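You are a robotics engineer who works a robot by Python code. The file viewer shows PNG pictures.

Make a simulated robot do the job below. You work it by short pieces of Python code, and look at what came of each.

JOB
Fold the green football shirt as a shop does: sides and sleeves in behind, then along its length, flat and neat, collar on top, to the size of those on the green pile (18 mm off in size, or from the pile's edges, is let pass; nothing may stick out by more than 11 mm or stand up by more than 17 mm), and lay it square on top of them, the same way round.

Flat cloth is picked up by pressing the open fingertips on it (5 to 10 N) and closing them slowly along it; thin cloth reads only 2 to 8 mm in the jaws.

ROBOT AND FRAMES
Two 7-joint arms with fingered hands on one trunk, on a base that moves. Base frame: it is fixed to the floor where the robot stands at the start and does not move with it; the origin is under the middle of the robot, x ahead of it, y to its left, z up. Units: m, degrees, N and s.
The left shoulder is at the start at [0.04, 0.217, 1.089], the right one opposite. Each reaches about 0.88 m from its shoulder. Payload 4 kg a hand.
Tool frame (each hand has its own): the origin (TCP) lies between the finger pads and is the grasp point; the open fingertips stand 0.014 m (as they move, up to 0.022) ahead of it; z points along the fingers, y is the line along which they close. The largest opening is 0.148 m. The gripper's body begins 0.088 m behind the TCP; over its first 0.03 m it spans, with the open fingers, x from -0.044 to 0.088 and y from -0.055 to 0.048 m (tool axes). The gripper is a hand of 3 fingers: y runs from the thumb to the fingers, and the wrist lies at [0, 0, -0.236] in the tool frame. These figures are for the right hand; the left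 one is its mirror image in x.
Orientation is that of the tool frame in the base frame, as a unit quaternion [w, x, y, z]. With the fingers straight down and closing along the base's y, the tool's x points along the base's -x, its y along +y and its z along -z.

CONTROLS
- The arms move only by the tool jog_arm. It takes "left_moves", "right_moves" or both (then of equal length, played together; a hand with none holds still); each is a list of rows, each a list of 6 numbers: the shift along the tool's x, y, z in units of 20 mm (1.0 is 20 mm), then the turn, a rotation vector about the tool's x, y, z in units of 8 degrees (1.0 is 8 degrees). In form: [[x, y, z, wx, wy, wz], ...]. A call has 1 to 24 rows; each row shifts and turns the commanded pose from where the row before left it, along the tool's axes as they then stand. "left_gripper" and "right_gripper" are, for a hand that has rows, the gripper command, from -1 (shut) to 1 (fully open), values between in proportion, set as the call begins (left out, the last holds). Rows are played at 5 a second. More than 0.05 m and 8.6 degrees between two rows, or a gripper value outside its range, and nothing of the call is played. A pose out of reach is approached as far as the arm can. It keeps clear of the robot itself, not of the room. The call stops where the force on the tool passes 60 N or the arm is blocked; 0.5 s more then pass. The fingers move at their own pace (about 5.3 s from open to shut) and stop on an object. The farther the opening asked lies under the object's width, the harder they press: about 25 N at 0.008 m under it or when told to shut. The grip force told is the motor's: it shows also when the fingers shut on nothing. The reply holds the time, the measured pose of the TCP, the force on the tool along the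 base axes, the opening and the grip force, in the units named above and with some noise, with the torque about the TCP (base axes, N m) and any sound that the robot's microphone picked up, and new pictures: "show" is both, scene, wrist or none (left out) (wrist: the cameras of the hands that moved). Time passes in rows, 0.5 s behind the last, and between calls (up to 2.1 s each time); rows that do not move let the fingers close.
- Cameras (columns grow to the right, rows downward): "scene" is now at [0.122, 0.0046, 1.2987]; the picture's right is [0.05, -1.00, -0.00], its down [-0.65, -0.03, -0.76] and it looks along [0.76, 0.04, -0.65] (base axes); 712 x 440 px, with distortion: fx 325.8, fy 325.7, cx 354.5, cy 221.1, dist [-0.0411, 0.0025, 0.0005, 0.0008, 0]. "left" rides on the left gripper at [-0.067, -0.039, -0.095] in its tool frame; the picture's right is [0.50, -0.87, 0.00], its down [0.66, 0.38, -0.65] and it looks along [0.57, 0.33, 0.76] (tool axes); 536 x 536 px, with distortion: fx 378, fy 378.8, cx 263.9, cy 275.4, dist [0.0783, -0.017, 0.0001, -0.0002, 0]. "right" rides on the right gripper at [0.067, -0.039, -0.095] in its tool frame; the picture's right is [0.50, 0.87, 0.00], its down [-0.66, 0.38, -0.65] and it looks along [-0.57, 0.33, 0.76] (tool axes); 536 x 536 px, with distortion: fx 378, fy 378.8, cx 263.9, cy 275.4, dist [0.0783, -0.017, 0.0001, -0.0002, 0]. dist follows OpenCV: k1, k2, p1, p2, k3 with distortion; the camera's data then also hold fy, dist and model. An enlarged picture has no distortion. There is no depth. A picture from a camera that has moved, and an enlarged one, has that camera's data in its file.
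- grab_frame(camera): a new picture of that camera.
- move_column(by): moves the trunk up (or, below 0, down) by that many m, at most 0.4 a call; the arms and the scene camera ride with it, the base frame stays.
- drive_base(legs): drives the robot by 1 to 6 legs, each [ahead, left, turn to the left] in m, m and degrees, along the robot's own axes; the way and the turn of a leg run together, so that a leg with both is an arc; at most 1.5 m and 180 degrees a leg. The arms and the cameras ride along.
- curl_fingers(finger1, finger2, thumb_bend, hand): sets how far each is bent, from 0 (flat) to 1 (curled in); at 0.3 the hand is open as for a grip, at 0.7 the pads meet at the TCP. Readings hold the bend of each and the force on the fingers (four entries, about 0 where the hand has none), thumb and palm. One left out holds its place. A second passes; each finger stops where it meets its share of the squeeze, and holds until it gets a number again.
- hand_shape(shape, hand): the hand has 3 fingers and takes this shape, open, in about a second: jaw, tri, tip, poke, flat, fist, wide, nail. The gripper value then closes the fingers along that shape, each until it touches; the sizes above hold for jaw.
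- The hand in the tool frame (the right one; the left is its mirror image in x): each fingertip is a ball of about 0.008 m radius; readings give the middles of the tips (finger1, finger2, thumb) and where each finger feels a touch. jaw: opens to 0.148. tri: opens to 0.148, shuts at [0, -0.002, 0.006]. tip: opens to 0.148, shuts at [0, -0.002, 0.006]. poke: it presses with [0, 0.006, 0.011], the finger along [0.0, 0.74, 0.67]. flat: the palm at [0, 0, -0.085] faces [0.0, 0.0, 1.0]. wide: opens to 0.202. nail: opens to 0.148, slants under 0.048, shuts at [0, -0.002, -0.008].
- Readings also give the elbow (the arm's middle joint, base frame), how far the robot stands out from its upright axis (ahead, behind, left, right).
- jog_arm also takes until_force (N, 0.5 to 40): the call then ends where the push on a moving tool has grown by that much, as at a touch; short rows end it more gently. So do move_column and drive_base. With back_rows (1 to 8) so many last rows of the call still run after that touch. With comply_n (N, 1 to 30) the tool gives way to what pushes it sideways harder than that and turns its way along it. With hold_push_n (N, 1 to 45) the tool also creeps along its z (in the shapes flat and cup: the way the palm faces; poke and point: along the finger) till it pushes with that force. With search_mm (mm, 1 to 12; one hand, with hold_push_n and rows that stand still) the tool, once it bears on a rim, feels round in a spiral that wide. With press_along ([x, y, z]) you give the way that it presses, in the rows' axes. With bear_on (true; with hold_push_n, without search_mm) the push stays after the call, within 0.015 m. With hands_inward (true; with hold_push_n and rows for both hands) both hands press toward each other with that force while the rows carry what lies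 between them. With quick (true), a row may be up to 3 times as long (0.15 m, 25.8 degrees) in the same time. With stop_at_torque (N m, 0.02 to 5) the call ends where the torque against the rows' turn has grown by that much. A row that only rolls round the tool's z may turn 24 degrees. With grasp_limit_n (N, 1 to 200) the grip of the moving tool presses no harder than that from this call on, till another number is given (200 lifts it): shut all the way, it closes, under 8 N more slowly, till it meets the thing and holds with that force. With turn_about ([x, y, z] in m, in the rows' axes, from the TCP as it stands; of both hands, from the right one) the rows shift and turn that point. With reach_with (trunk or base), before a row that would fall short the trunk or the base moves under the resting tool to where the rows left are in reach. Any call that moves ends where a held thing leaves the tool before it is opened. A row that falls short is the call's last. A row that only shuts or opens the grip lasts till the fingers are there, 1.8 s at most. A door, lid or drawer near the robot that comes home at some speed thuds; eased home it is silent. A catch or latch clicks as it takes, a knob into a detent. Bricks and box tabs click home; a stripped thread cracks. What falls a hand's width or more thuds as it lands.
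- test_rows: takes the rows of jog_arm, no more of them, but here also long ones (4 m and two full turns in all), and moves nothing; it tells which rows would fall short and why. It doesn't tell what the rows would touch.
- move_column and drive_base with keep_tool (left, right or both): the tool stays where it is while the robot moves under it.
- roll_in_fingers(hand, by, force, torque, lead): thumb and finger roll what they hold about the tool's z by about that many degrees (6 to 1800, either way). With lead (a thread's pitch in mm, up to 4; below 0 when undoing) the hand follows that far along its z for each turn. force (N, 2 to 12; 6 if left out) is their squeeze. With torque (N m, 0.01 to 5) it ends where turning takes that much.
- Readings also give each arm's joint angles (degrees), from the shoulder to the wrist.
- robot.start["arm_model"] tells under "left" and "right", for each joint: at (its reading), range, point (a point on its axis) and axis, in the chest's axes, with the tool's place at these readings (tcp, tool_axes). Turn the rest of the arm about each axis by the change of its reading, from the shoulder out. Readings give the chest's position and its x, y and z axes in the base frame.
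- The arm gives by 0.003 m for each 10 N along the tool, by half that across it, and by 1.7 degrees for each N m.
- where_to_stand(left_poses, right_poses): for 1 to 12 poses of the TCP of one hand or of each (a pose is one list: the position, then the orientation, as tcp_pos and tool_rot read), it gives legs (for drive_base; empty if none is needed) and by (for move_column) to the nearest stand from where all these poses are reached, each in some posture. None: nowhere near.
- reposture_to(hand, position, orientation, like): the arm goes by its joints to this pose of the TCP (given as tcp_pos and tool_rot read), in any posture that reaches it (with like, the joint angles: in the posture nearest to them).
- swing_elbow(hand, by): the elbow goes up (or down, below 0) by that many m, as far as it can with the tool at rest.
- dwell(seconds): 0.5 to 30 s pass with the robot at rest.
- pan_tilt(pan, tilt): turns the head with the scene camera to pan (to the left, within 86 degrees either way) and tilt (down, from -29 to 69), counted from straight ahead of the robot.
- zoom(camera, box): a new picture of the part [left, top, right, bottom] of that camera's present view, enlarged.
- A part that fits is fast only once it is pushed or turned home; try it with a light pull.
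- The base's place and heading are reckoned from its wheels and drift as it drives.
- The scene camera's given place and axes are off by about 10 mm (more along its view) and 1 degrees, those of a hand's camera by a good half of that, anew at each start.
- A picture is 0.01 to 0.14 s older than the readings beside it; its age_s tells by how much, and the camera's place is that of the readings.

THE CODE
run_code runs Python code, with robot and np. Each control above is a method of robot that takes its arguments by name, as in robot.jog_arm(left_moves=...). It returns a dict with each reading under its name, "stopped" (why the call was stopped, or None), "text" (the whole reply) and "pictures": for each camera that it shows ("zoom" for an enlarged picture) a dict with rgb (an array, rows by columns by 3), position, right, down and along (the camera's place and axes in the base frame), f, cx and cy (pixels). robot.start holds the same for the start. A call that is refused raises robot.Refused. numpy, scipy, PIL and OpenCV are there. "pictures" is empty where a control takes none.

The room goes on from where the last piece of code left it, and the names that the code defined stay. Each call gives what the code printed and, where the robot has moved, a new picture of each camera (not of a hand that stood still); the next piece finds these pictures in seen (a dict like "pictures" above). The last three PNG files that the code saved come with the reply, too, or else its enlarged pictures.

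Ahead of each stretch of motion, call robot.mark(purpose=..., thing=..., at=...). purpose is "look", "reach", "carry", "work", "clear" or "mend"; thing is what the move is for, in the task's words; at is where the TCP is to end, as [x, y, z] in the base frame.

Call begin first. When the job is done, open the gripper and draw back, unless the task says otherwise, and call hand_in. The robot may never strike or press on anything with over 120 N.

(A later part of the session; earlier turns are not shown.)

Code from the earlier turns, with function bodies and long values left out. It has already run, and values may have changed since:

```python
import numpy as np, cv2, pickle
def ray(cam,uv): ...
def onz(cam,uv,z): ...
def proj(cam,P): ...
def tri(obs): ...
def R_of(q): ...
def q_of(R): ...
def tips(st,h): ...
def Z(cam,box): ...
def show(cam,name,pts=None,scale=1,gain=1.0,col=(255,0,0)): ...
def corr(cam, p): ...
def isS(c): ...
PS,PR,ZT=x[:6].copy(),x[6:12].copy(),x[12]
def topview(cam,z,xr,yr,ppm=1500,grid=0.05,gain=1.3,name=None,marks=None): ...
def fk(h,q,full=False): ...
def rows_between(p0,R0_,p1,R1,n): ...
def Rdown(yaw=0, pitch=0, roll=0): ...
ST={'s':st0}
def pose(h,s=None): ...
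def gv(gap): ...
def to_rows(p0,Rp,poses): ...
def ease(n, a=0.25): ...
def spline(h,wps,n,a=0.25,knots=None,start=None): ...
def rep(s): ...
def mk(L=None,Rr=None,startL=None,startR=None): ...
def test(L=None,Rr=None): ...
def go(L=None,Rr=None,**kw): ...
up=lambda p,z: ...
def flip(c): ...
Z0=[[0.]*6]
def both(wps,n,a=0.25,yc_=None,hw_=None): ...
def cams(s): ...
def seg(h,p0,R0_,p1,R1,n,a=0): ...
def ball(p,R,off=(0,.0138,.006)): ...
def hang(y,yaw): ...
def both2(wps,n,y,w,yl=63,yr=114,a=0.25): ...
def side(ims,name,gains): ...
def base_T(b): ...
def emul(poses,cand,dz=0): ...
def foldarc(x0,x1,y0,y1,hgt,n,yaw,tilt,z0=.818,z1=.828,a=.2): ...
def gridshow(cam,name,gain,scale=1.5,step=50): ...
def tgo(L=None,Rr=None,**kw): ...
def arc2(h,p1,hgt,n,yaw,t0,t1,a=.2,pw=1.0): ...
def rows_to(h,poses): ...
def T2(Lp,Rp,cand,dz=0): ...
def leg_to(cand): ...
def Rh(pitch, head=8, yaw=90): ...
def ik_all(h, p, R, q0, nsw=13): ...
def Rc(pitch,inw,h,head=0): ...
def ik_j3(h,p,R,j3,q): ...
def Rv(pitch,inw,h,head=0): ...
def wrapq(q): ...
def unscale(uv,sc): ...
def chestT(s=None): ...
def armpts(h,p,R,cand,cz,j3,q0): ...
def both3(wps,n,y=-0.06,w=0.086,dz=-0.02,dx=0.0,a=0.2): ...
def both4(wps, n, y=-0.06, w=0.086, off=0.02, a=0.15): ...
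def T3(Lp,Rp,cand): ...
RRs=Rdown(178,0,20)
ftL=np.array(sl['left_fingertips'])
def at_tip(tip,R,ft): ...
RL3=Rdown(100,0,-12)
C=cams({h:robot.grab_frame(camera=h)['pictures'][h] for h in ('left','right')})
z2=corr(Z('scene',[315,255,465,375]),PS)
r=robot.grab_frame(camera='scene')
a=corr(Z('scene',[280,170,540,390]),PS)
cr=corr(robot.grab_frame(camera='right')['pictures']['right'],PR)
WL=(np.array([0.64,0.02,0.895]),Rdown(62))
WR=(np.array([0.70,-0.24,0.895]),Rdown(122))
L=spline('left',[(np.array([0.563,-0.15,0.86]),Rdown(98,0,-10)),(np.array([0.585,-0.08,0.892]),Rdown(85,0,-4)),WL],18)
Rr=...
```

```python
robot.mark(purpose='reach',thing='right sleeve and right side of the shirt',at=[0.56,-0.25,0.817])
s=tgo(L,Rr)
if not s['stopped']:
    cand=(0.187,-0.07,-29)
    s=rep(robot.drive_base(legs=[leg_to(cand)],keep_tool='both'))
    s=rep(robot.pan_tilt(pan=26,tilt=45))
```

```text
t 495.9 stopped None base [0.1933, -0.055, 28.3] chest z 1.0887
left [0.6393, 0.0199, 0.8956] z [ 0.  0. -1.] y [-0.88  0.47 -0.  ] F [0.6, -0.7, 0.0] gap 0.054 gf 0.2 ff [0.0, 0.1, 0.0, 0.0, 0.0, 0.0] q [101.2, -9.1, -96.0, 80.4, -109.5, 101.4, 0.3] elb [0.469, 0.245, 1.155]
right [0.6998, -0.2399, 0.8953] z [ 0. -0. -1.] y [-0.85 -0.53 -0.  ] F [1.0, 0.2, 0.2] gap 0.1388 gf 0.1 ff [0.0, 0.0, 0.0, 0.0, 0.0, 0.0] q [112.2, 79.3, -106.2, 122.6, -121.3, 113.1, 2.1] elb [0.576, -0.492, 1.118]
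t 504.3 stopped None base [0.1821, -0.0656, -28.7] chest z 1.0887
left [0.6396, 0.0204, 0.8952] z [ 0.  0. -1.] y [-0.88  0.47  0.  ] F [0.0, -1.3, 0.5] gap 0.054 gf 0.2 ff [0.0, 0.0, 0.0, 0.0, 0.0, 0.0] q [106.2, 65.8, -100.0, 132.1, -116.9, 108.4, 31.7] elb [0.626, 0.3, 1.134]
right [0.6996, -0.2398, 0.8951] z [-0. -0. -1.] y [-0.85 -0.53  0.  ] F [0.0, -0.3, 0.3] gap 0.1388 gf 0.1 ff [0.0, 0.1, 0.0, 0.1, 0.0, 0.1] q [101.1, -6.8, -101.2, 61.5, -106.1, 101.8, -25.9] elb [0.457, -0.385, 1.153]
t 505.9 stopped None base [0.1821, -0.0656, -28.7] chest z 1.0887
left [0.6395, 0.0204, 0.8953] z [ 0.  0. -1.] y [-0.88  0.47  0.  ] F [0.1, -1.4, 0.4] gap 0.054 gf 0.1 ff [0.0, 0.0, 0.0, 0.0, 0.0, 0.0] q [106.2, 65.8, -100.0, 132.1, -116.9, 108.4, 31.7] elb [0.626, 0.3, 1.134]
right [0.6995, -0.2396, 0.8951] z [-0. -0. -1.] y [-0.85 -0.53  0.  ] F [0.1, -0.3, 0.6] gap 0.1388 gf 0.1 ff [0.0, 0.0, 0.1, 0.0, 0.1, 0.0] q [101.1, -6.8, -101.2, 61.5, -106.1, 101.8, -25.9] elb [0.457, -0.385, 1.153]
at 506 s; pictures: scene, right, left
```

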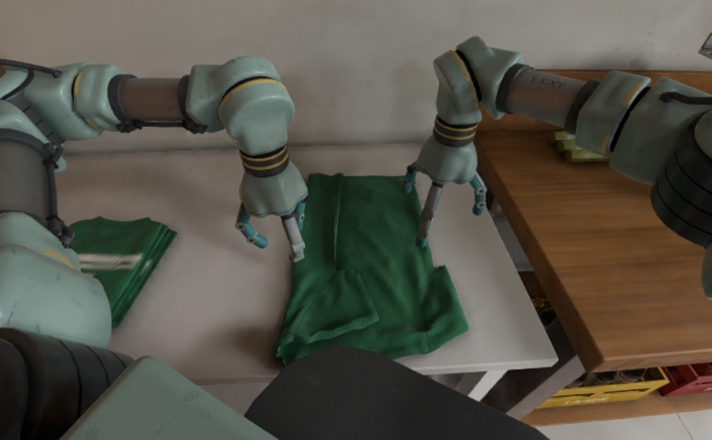

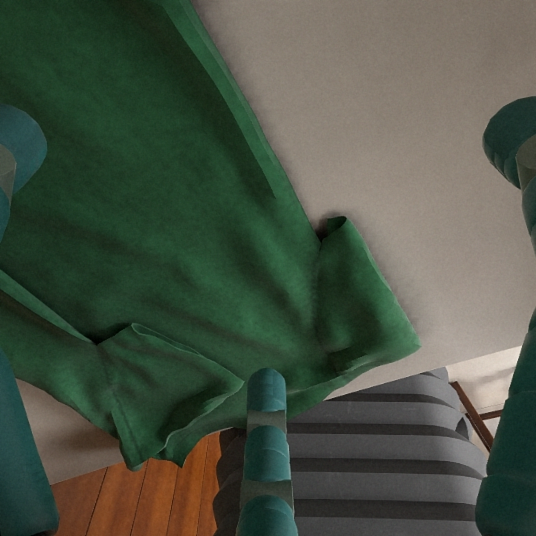

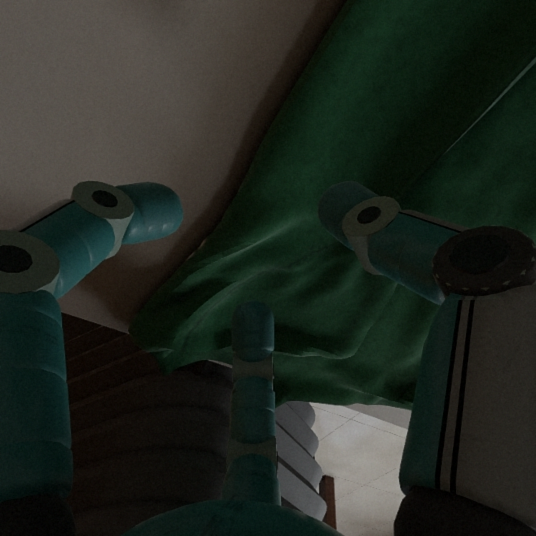

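```python
C=cams(seen)
zs=corr(Z('scene',[220,160,540,380]),PS);show(zs,'a.png',gain=2.8,scale=1.7)
topview(zs,0.808,(0.42,0.96),(-0.32,0.10),ppm=1900,gain=2.8,name='b.png',grid=.02)
topview(C['right'],0.810,(0.42,0.80),(-0.32,0.08),ppm=2300,gain=2.4,name='c.png',grid=.02);
```

```text
at 506 s; pictures: a.png, b.png, c.png
```

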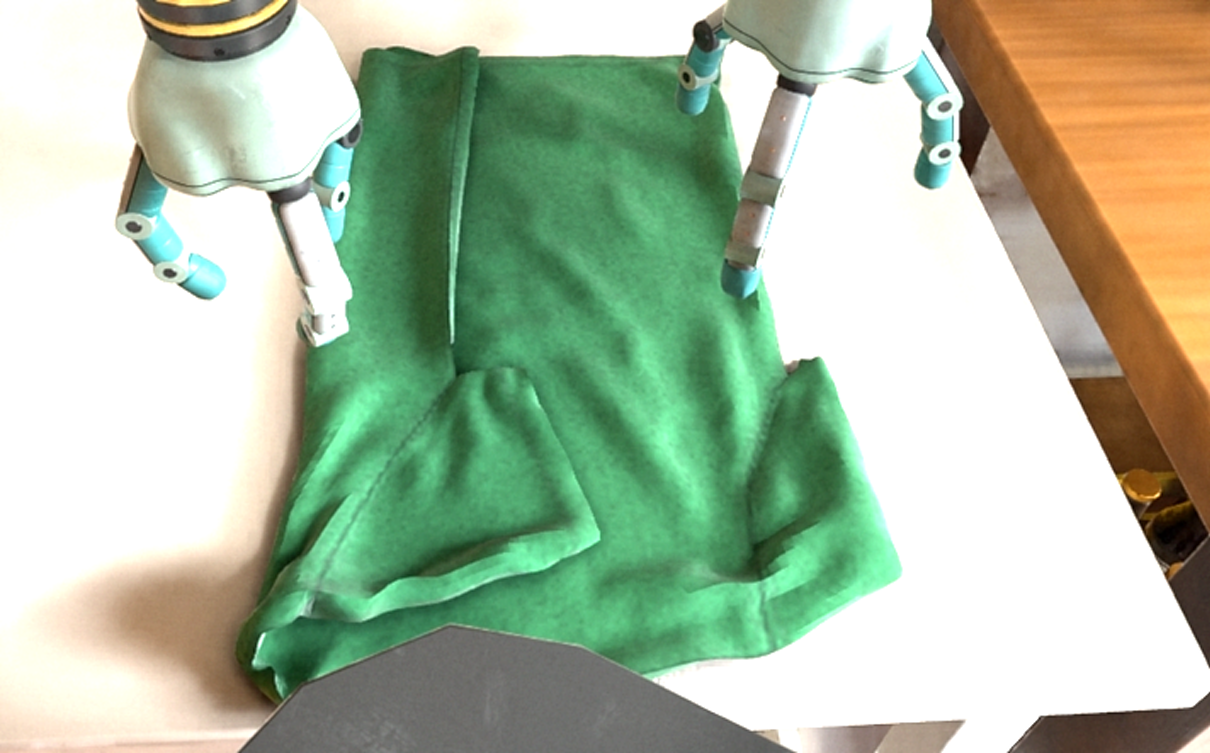

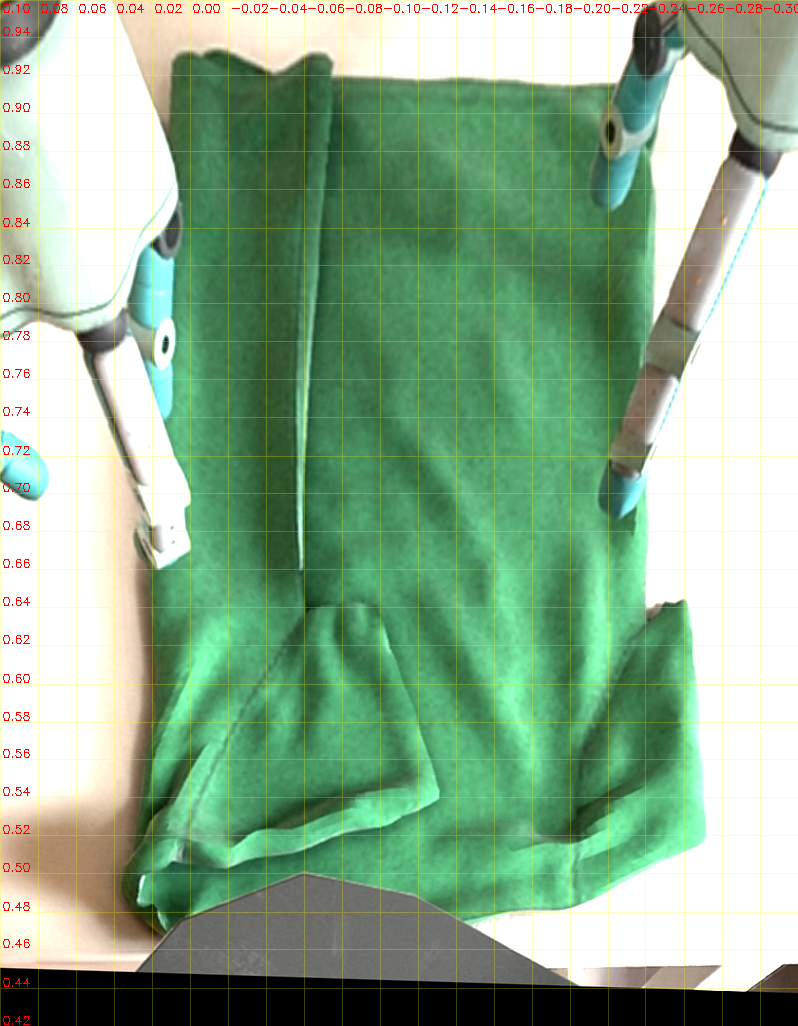

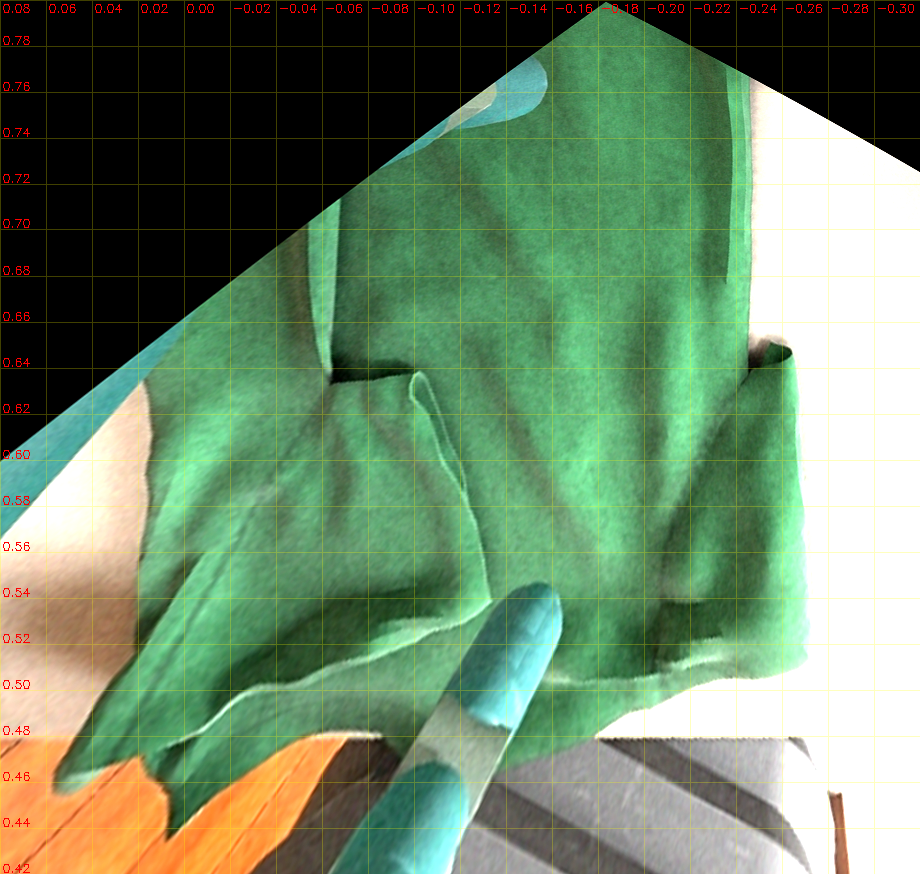

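```python
b=ST['s']['robot x, y, heading']
am=robot.start['arm_model'];print([j['range'] for j in am['right']['joints']] if 'joints' in am['right'] else am['right'])
def tst(cand,yaw,roll,xh=0.865,pitch=0):
    Lp=[(np.array([0.8,-0.13,0.89]),Rdown(25)),(np.array([xh,-0.226,0.812]),Rdown(0)),(np.array([xh,-0.18,0.845]),Rdown(0,0,-25)),(np.array([xh,-0.135,0.826]),Rdown(0,0,-45))]
    Rp=[(np.array([0.6,-0.26,0.89]),Rdown((yaw+122)/2)),(np.array([0.56,-0.255,0.812]),Rdown(yaw)),(np.array([0.56,-0.2,0.85]),Rdown(yaw,pitch/2,roll/2)),(np.array([0.56,-0.13,0.83]),Rdown(yaw,pitch,roll))]
    return T3(Lp,Rp,cand)
for cand in (b,(0.185,0.0,-29),(0.19,0.0,-20),(0.19,-0.07,-15),(0.185,0.05,-35)):
    for yaw in (10,69):
        for roll in (-25,-35,-45):
            t=tst(cand,yaw,roll);print(cand,yaw,roll,t[:190])
            if not t.startswith('every'): break
```

```text
{'at': [110.55, 36.49, -78.15, 107.94, -117.62, 136.32, 115.2], 'range': [[-66.0, 170.0], [-23.0, 147.0], [-147.0, 147.0], [2.0, 144.0], [-164.0, 164.0], [-164.0, 164.0], [-172.0, 172.0]], 'point': [[0.0352, -0.1464, 0.001], [0.0352, -0.2165, 0.001], [0.1176, -0.2817, 0.0323], [0.3239, -0.41, 0.1172], [0.369, -0.3369, 0.155], [0.41, -0.1609, 0.21], [0.4105, -0.1611, 0.155]], 'axis': [[0.0, -1.0, 0.0], [0.355, 0.0, -0.9348], [0.7516, -0.5946, 0.2855], [-0.4616, -0.1651, 0.8716], [0.2167, 0.9318, 0.2912], [-0.3663, 0.7804, -0.5068], [0.0107, -0.0034, -0.9999]], 'slides': [False, False, False, False, False, False, False], 'tcp': [0.4125, -0.1617, -0.0257], 'tool_axes': [[-0.9999, -0.0038, -0.0107], [-0.0038, 1.0, -0.0035], [0.0107, -0.0034, -0.9999]]}
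[0.1821, -0.0656, -28.7] 10 -25 every row is in reach | 
[0.1821, -0.0656, -28.7] 10 -35 right hand would fall short: row 4 (row 4: joint 2, 5 at its end (1 is at the shoulder); short by 0.011 m and 3.0 degrees) | 
[0.1821, -0.0656, -28.7] 69 -25 every row is in reach | 
[0.1821, -0.0656, -28.7] 69 -35 right hand would fall short: row 4 (row 4: joint 2 at its end (1 is at the shoulder); short by 0.017 m and 4.0 degrees) | 
(0.185, 0.0, -29) 10 -25 left hand would fall short: row 2 (row 2: the arm is stretched; short by 0.026 m and 5.0 degrees) | 
(0.185, 0.0, -29) 69 -25 left hand would fall short: row 2 (row 2: the arm is stretched; short by 0.026 m and 5.0 degrees) | 
(0.19, 0.0, -20) 10 -25 left hand would fall short: row 2, 3 (row 2: the arm is stretched; short by 0.064 m and 12.0 degrees) | 
(0.19, 0.0, -20) 69 -25 left hand would fall short: row 2, 3 (row 2: the arm is stretched; short by 0.065 m and 11.0 degrees) | 
(0.19, -0.07, -15) 10 -25 left hand would fall short: row 2, 3 (row 2: the arm is stretched; short by 0.04 m and 7.0 degrees) | 
(0.19, -0.07, -15) 69 -25 left hand would fall short: row 2, 3 (row 2: the arm is stretched; short by 0.04 m and 7.0 degrees) | 
(0.185, 0.05, -35) 10 -25 left hand would fall short: row 2 (row 2: the arm is stretched; short by 0.036 m and 7.0 degrees) | 
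(0.185, 0.05, -35) 69 -25 left hand would fall short: row 2 (row 2: the arm is stretched; short by 0.036 m and 6.0 degrees) |
at 506 s; pictures: scene
```

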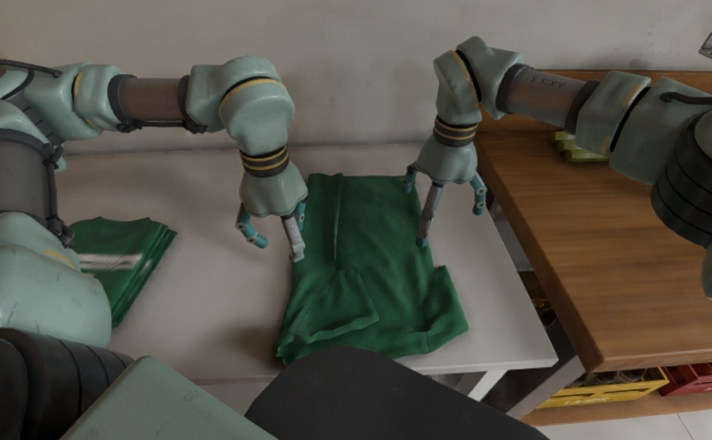

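```python
cL=np.array([0.868,-0.229,0]);cR=np.array([0.557,-0.256,0])
RL=Rdown(0);RR=Rdown(12)
robot.mark(purpose='reach',thing='right sleeve and right side of the shirt',at=[0.557,-0.256,0.817])
L=spline('left',[(np.array([0.72,-0.02,0.897]),Rdown(45)),(np.array([0.83,-0.15,0.885]),Rdown(15)),(up(cL,0.845),RL)],22)
Rr=spline('right',[(np.array([0.61,-0.262,0.895]),Rdown(65)),(np.array([0.565,-0.258,0.878]),Rdown(25)),(up(cR,0.855),RR)],22,a=.15)
print(min(np.linalg.norm(a[0]-b_[0]) for a,b_ in zip(L,Rr)))
s=tgo(L,Rr,left_gripper=gv(.024),right_gripper=gv(.023))
C=cams({h:robot.grab_frame(camera=h)['pictures'][h] for h in ('left','right')})
for h,n,g_,z_ in (('left','a.png',5,0.808),('right','b.png',2.4,0.814)):
    T=tips(s,h);P=T.copy();P[:,2]=z_;print(T.round(3))
    show(C[h],n,pts=P,scale=1.7,gain=g_)
```

```text
0.24375638705465383
t 511.7 stopped None base [0.1821, -0.0656, -28.7] chest z 1.0882
left [0.8671, -0.231, 0.8456] z [-0.    0.01 -1.  ] y [0.   1.   0.01] F [-0.5, -0.9, 0.1] gap 0.0243 gf 0.0 ff [0.0, 0.1, 0.1, 0.0, 0.0, 0.1] q [93.9, 10.9, -107.4, 32.8, -105.6, 101.7, -72.4] elb [0.66, -0.038, 1.105]
right [0.5555, -0.2581, 0.8551] z [ 0. -0. -1.] y [-0.21  0.98 -0.  ] F [-0.1, 0.2, 0.9] gap 0.023 gf 0.1 ff [0.0, 0.0, 0.0, 0.0, 0.1, 0.1] q [90.4, 12.3, -89.6, 106.7, -125.6, 110.2, 107.9] elb [0.408, -0.495, 1.092]
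[[ 0.885 -0.221  0.839]
 [ 0.851 -0.221  0.84 ]
 [ 0.867 -0.251  0.839]]
[[ 0.537 -0.253  0.849]
 [ 0.569 -0.246  0.849]
 [ 0.56  -0.277  0.849]]
at 512 s; pictures: scene, right, left, a.png, b.png
```

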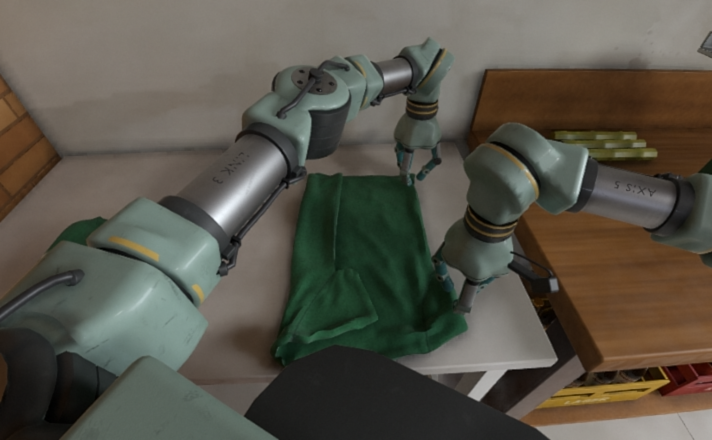

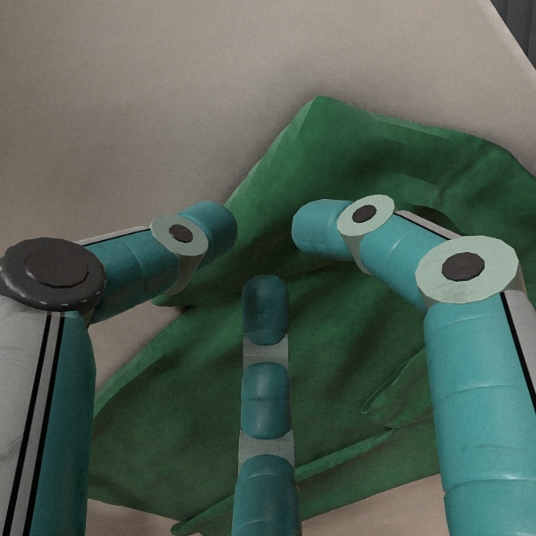

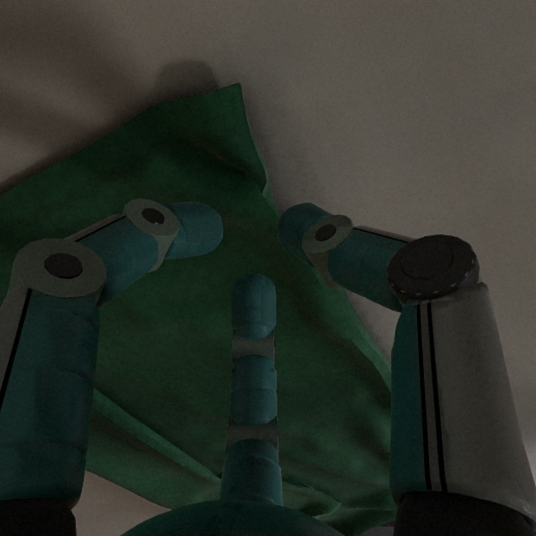

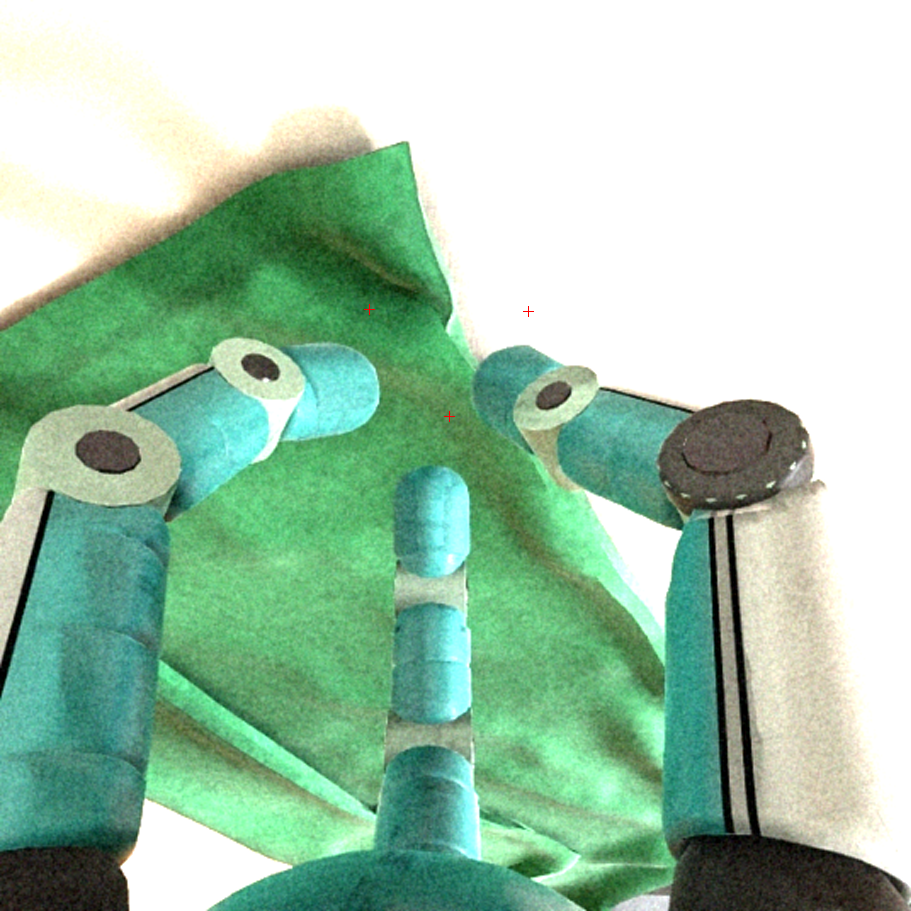

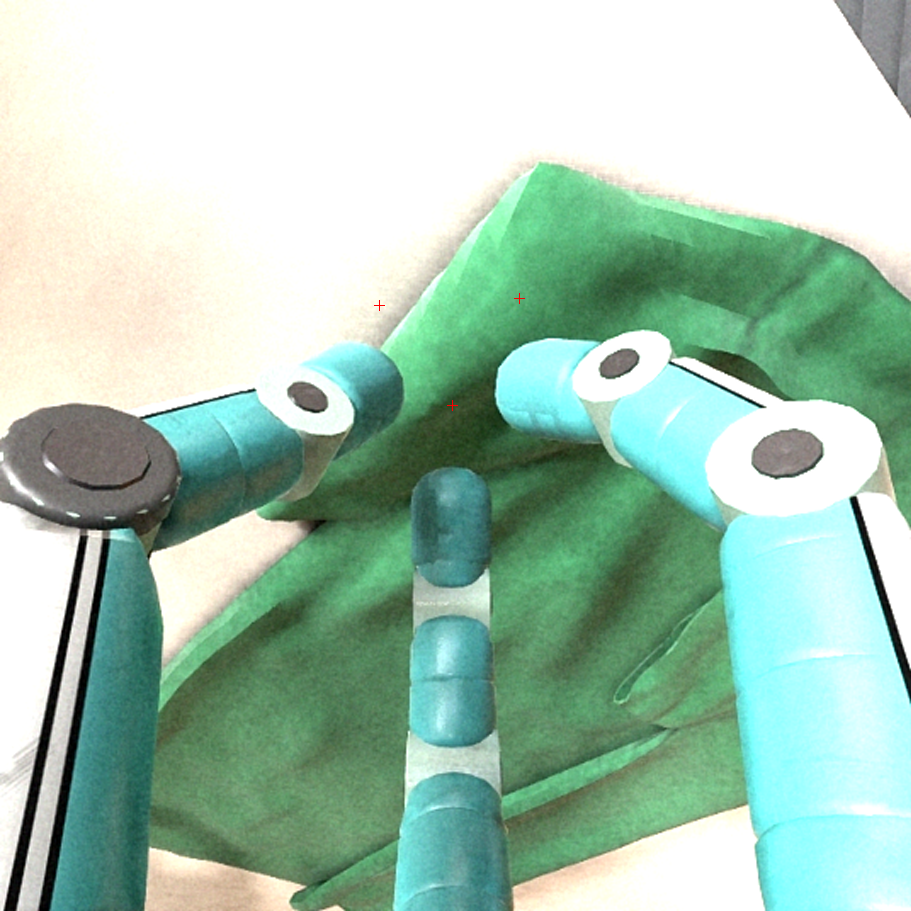

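```python
cL=np.array([0.868,-0.2245,0]);cR=np.array([0.556,-0.256,0])
zl=(.839,.833,.827,.822,.818,.815,.812,.809);zr=(.846,.837,.829,.823,.819,.816,.813,.810)
s=tgo([(up(cL,z),RL) for z in zl],[(up(cR,z),RR) for z in zr],until_force=4.5)
s=rep(robot.jog_arm(left_moves=Z0*3,right_moves=Z0*3,hold_push_n=6))
s=rep(robot.jog_arm(left_moves=Z0*8,right_moves=Z0*8,left_gripper=-1,right_gripper=-1,hold_push_n=6))
if not s['stopped']:
    robot.mark(purpose='work',thing='fold the right side and sleeve of the green football shirt in',at=[.558,-.135,.83])
    L=spline('left',[(np.array([0.868,-0.219,0.832]),Rdown(0,0,-8)),(np.array([0.869,-0.203,0.845]),Rdown(0,0,-20)),(np.array([0.870,-0.185,0.848]),Rdown(0,0,-30))],9)
    Rr=spline('right',[(np.array([0.556,-0.248,0.837]),Rdown(12,0,-8)),(np.array([0.557,-0.225,0.855]),Rdown(12,0,-20)),(np.array([0.558,-0.198,0.86]),Rdown(12,0,-30))],9)
    s=tgo(L,Rr)
    C=cams({h:robot.grab_frame(camera=h)['pictures'][h] for h in ('left','right')})
    a=corr(Z('scene',[260,160,520,380]),PS);show(a,'a.png',gain=2.8,scale=1.5)
    show(C['right'],'b.png',gain=2.4,scale=1.5,pts=[[x,-0.178,0.806] for x in (0.48,0.5,0.54,0.58,0.62,0.66,0.7,0.8)])
    show(C['left'],'c.png',gain=5,scale=1.5,pts=[[x,-0.182,0.806] for x in (0.6,0.7,0.75,0.8,0.84,0.88,0.91)])
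```

```text
t 514.3 stopped stopped in row 8 (right hand): the force on the tool changed by as much as was asked; the commanded pose now lies on the row's line, as far along as the tool got base [0.1821, -0.0656, -28.7] chest z 1.0882
left [0.8676, -0.2238, 0.8164] z [ 0. -0. -1.] y [-0.01  1.   -0.  ] F [-0.1, -1.5, 1.1] gap 0.024 gf 0.0 ff [0.0, 0.1, 0.0, 0.1, 0.0, 0.0] q [91.5, 13.1, -106.5, 36.5, -105.8, 97.3, -68.4] elb [0.665, -0.025, 1.09]
right [0.5563, -0.2559, 0.8186] z [ 0.    0.01 -1.  ] y [-0.21  0.98  0.01] F [0.6, 0.0, 3.7] gap 0.0232 gf 0.1 ff [0.1, 0.0, 0.0, 0.1, 0.1, 0.0] q [86.4, 12.2, -91.5, 106.0, -128.4, 107.2, 108.9] elb [0.407, -0.495, 1.065]
t 515.5 stopped None base [0.1821, -0.0656, -28.7] chest z 1.0883
left [0.8677, -0.2241, 0.8151] z [ 0.01 -0.   -1.  ] y [-0.01  1.   -0.  ] F [-0.4, 0.0, 7.0] gap 0.0251 gf 0.1 ff [0.0, 0.1, 0.0, 0.0, 0.0, 0.0] q [91.2, 12.8, -106.5, 35.6, -105.8, 97.2, -68.8] elb [0.664, -0.027, 1.088]
right [0.5562, -0.2559, 0.8184] z [ 0.    0.01 -1.  ] y [-0.21  0.98  0.01] F [0.8, -0.6, 5.2] gap 0.023 gf 0.1 ff [0.0, 0.1, 0.0, 0.1, 0.0, 0.0] q [86.3, 12.2, -91.6, 105.9, -128.4, 107.2, 108.9] elb [0.407, -0.495, 1.065]
t 519.0 stopped None base [0.1821, -0.0656, -28.7] chest z 1.0883
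left [0.8672, -0.2248, 0.8161] z [ 0.01 -0.   -1.  ] y [-0.01  1.   -0.  ] F [0.2, -1.0, 5.2] gap 0.0 gf 25.3 ff [0.0, 0.0, 0.2, 0.1, 0.0, 0.0] q [91.4, 12.9, -106.5, 36.2, -105.8, 97.2, -68.4] elb [0.665, -0.027, 1.089]
right [0.5567, -0.2558, 0.8187] z [ 0.    0.01 -1.  ] y [-0.21  0.98  0.01] F [1.2, -0.5, 5.9] gap 0.0 gf 25.4 ff [0.0, 0.1, 0.1, 0.0, 0.0, 0.0] q [86.4, 12.1, -91.5, 105.9, -128.5, 107.1, 108.9] elb [0.407, -0.495, 1.065]
t 522.0 stopped None base [0.1821, -0.0656, -28.7] chest z 1.0882
left [0.871, -0.1842, 0.845] z [-0.01 -0.5  -0.86] y [ 0.    0.86 -0.5 ] F [-0.7, -2.8, -1.9] gap 0.0 gf 25.4 ff [0.0, 0.1, 0.1, 0.1, 0.0, 0.1] q [85.1, 40.3, -87.5, 66.6, -95.3, 75.3, -61.1] elb [0.684, 0.145, 1.065]
right [0.5581, -0.1981, 0.857] z [-0.01 -0.51 -0.86] y [-0.21  0.84 -0.49] F [1.8, -1.5, 1.7] gap 0.0 gf 24.8 ff [0.0, 0.0, 0.0, 0.2, 0.1, 0.0] q [101.4, -15.6, -105.5, 94.5, -130.1, 125.4, 112.6] elb [0.47, -0.331, 1.149]
at 522 s; pictures: scene, right, left, a.png, b.png, c.png
```

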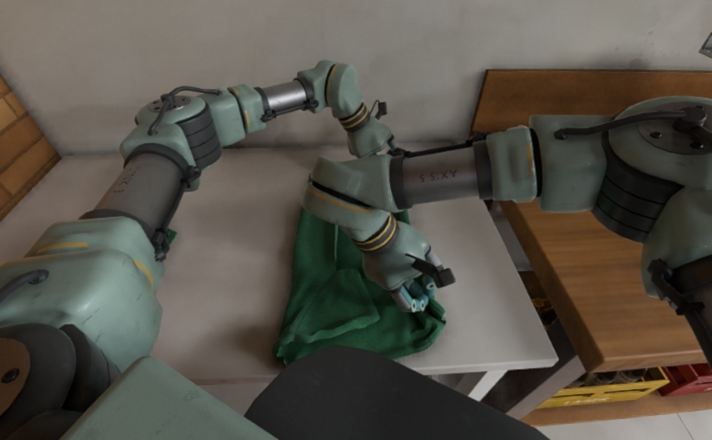

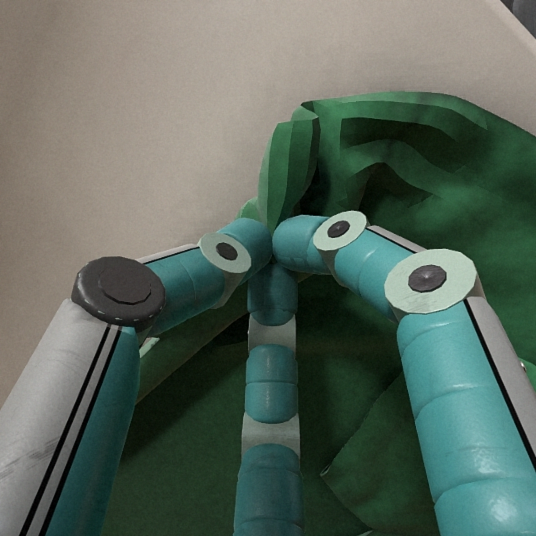

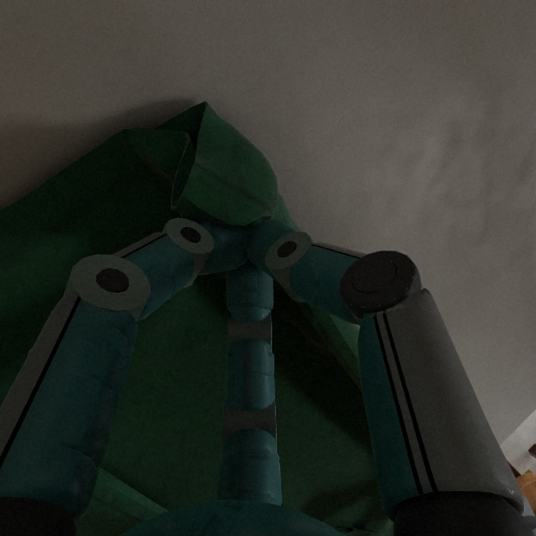

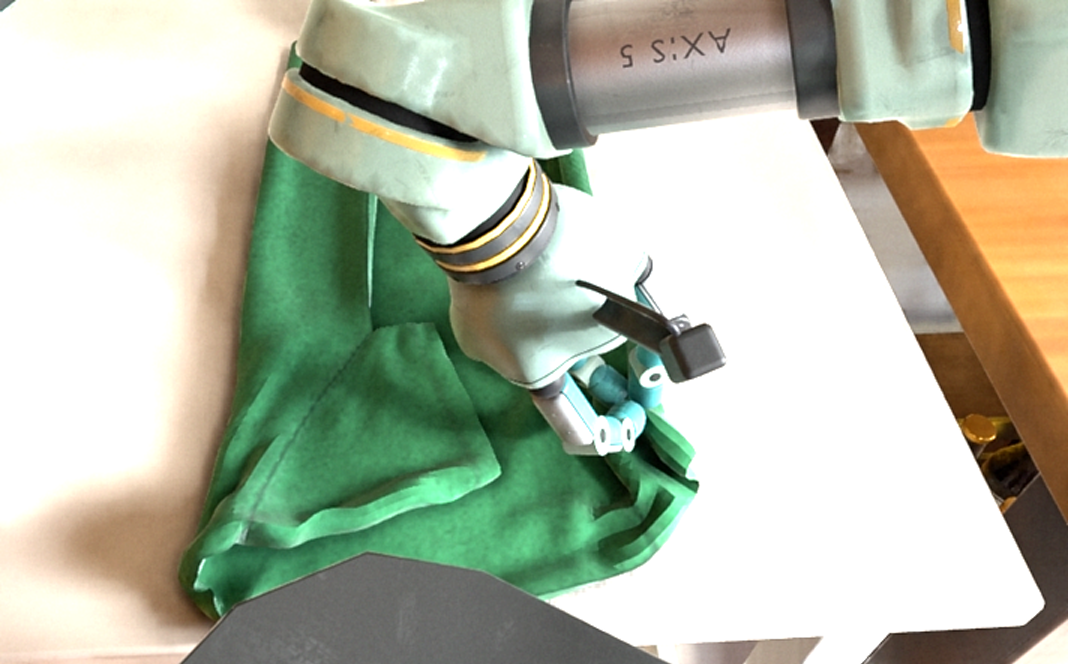

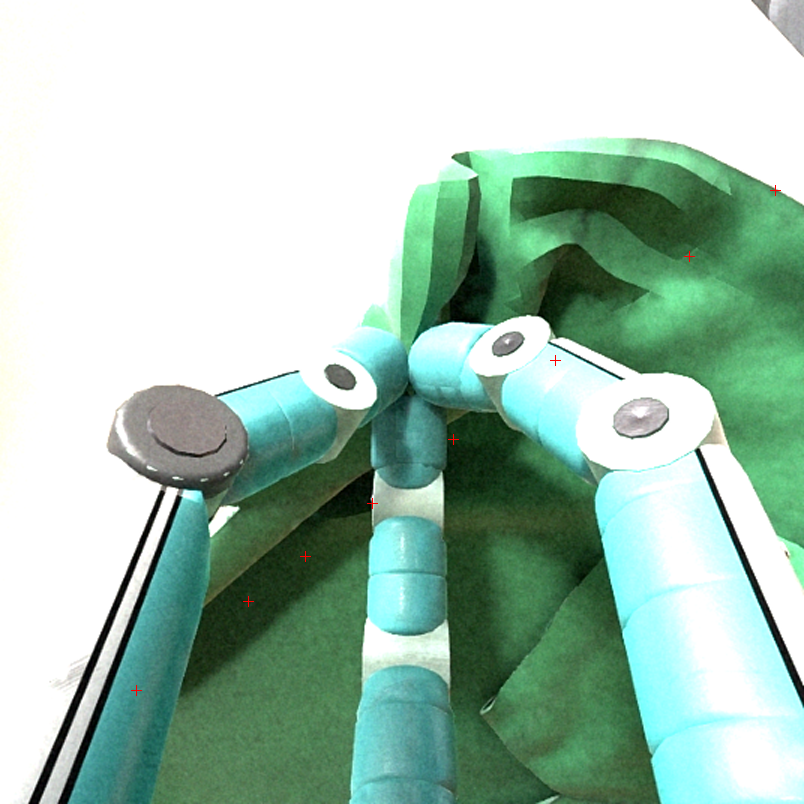

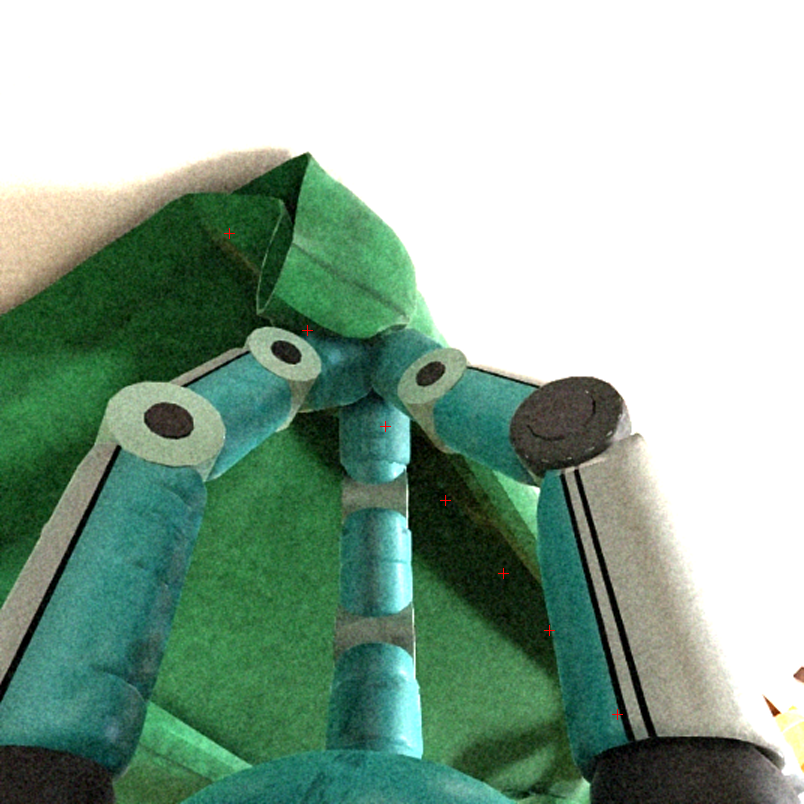

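```python
L=spline('left',[(np.array([0.872,-0.165,0.843]),Rdown(0,0,-40)),(np.array([0.873,-0.145,0.834]),Rdown(0,0,-48))],8)
Rr=spline('right',[(np.array([0.559,-0.172,0.854]),Rdown(12,0,-32)),(np.array([0.559,-0.148,0.841]),Rdown(12,0,-32))],8)
s=tgo(L,Rr)
C=cams({h:robot.grab_frame(camera=h)['pictures'][h] for h in ('left','right')})
a=corr(Z('scene',[260,160,520,380]),PS)
topview(a,0.810,(0.42,0.96),(-0.28,0.08),ppm=1700,gain=2.8,name='a.png',grid=.02)
topview(C['right'],0.812,(0.44,0.80),(-0.26,-0.06),ppm=2500,gain=2.2,name='b.png',grid=.02)
topview(C['left'],0.812,(0.62,0.96),(-0.26,-0.06),ppm=2500,gain=4.5,name='c.png',grid=.02);
```

```text
t 524.3 stopped None base [0.1821, -0.0656, -28.7] chest z 1.0878
left [0.8727, -0.1447, 0.8344] z [ 0.   -0.74 -0.67] y [ 0.    0.67 -0.74] F [-0.5, -3.6, -3.0] gap 0.0 gf 25.1 ff [0.0, 0.1, 0.0, 0.0, 0.0, 0.0] q [71.5, 51.1, -74.7, 71.9, -80.8, 62.9, -72.2] elb [0.661, 0.218, 1.016]
right [0.5589, -0.1474, 0.8412] z [-0.   -0.53 -0.85] y [-0.2   0.83 -0.52] F [1.5, -1.1, 1.8] gap 0.0 gf 24.8 ff [0.1, 0.0, 0.1, 0.1, 0.0, 0.0] q [95.7, -23.4, -103.3, 87.0, -139.6, 134.8, 108.2] elb [0.478, -0.283, 1.114]
at 524 s; pictures: scene, right, left, a.png, b.png, c.png
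```

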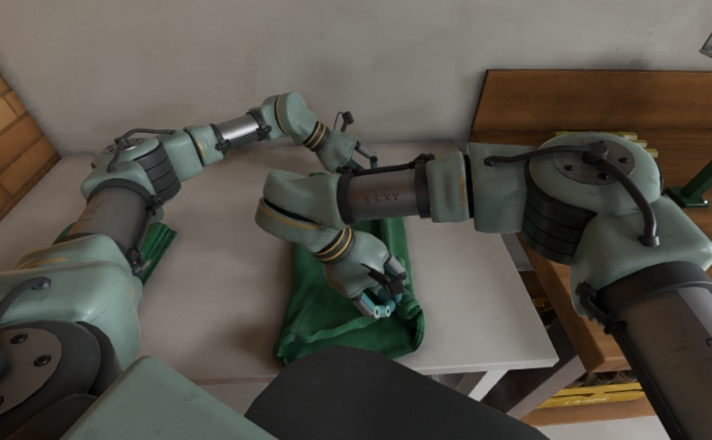

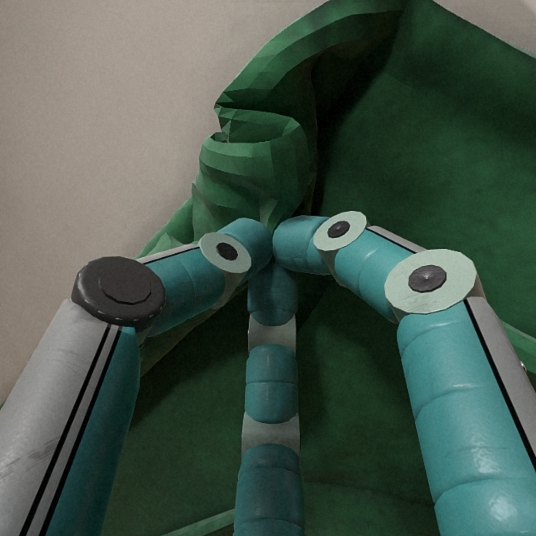

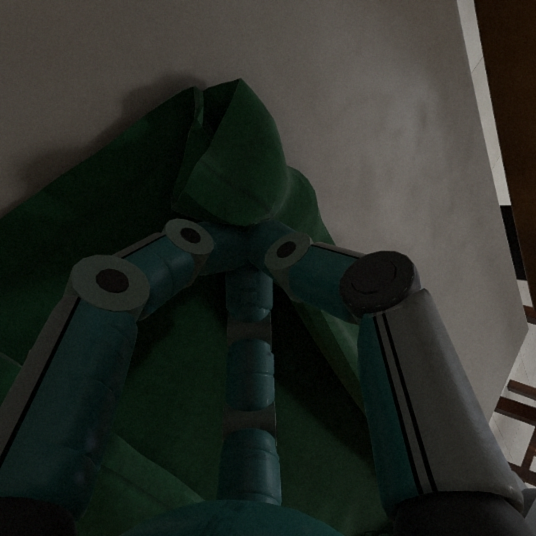

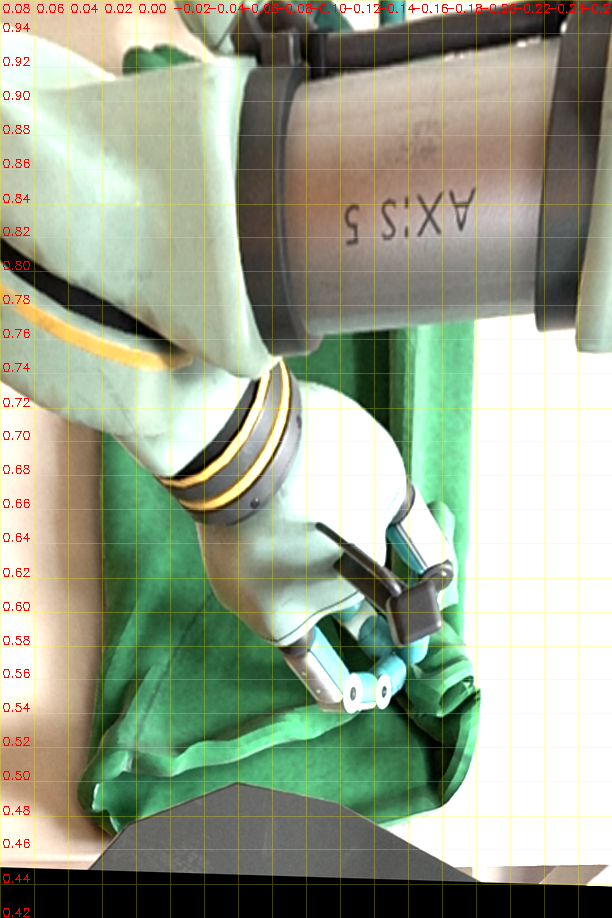

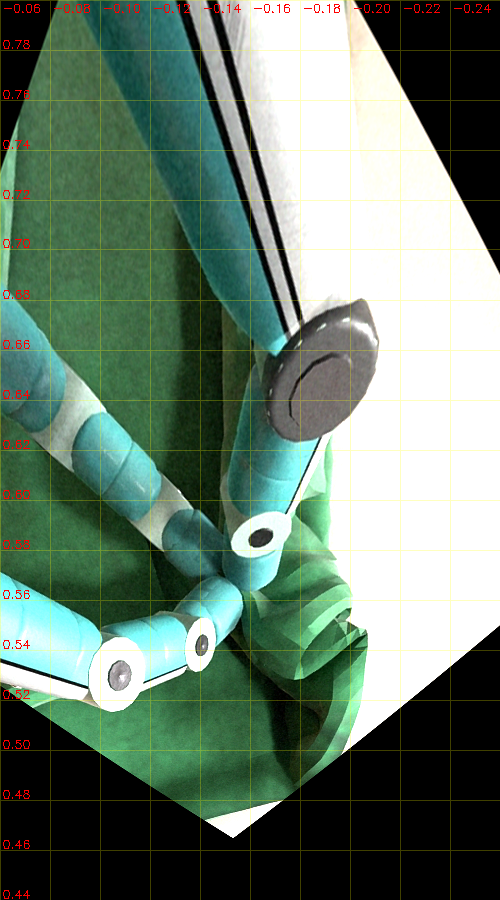

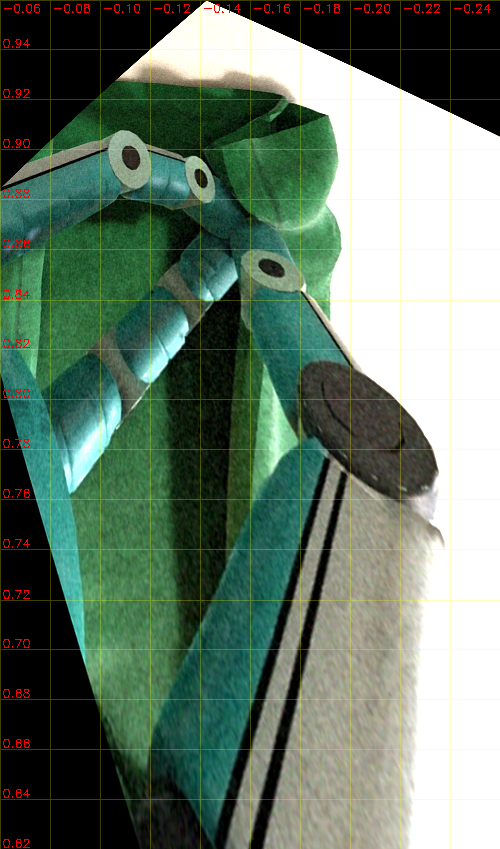

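```python
L=spline('left',[(np.array([0.874,-0.125,0.826]),Rdown(0,0,-50))],7)
Rr=spline('right',[(np.array([0.558,-0.118,0.832]),Rdown(12,0,-25))],7)
s=tgo(L,Rr)
C=cams({h:robot.grab_frame(camera=h)['pictures'][h] for h in ('left','right')})
a=corr(Z('scene',[260,160,520,380]),PS)
topview(a,0.810,(0.42,0.96),(-0.28,0.08),ppm=1700,gain=2.8,name='a.png',grid=.02)
show(C['right'],'b.png',gain=2.2,scale=1.5,pts=[[x,-0.178,0.81] for x in (0.48,0.5,0.54,0.58,0.62,0.66,0.7,0.8)])
topview(C['left'],0.812,(0.62,0.96),(-0.26,-0.06),ppm=2500,gain=4.5,name='c.png',grid=.02);
```

```text
t 528.1 stopped None base [0.1821, -0.0656, -28.7] chest z 1.0878
left [0.8741, -0.1255, 0.8258] z [ 0.   -0.76 -0.65] y [ 0.    0.65 -0.76] F [-0.5, -3.5, -3.0] gap 0.0 gf 25.2 ff [0.1, 0.1, 0.0, 0.1, 0.0, 0.0] q [68.6, 53.0, -72.7, 71.3, -77.7, 62.8, -76.9] elb [0.654, 0.231, 1.008]
right [0.5586, -0.118, 0.8323] z [-0.   -0.42 -0.91] y [-0.21  0.89 -0.41] F [1.7, -1.0, 1.5] gap 0.0 gf 25.2 ff [0.1, 0.0, 0.0, 0.1, 0.1, 0.0] q [92.2, -23.3, -99.4, 86.4, -139.7, 131.8, 110.0] elb [0.479, -0.284, 1.096]
at 528 s; pictures: scene, right, left, a.png, b.png, c.png
```

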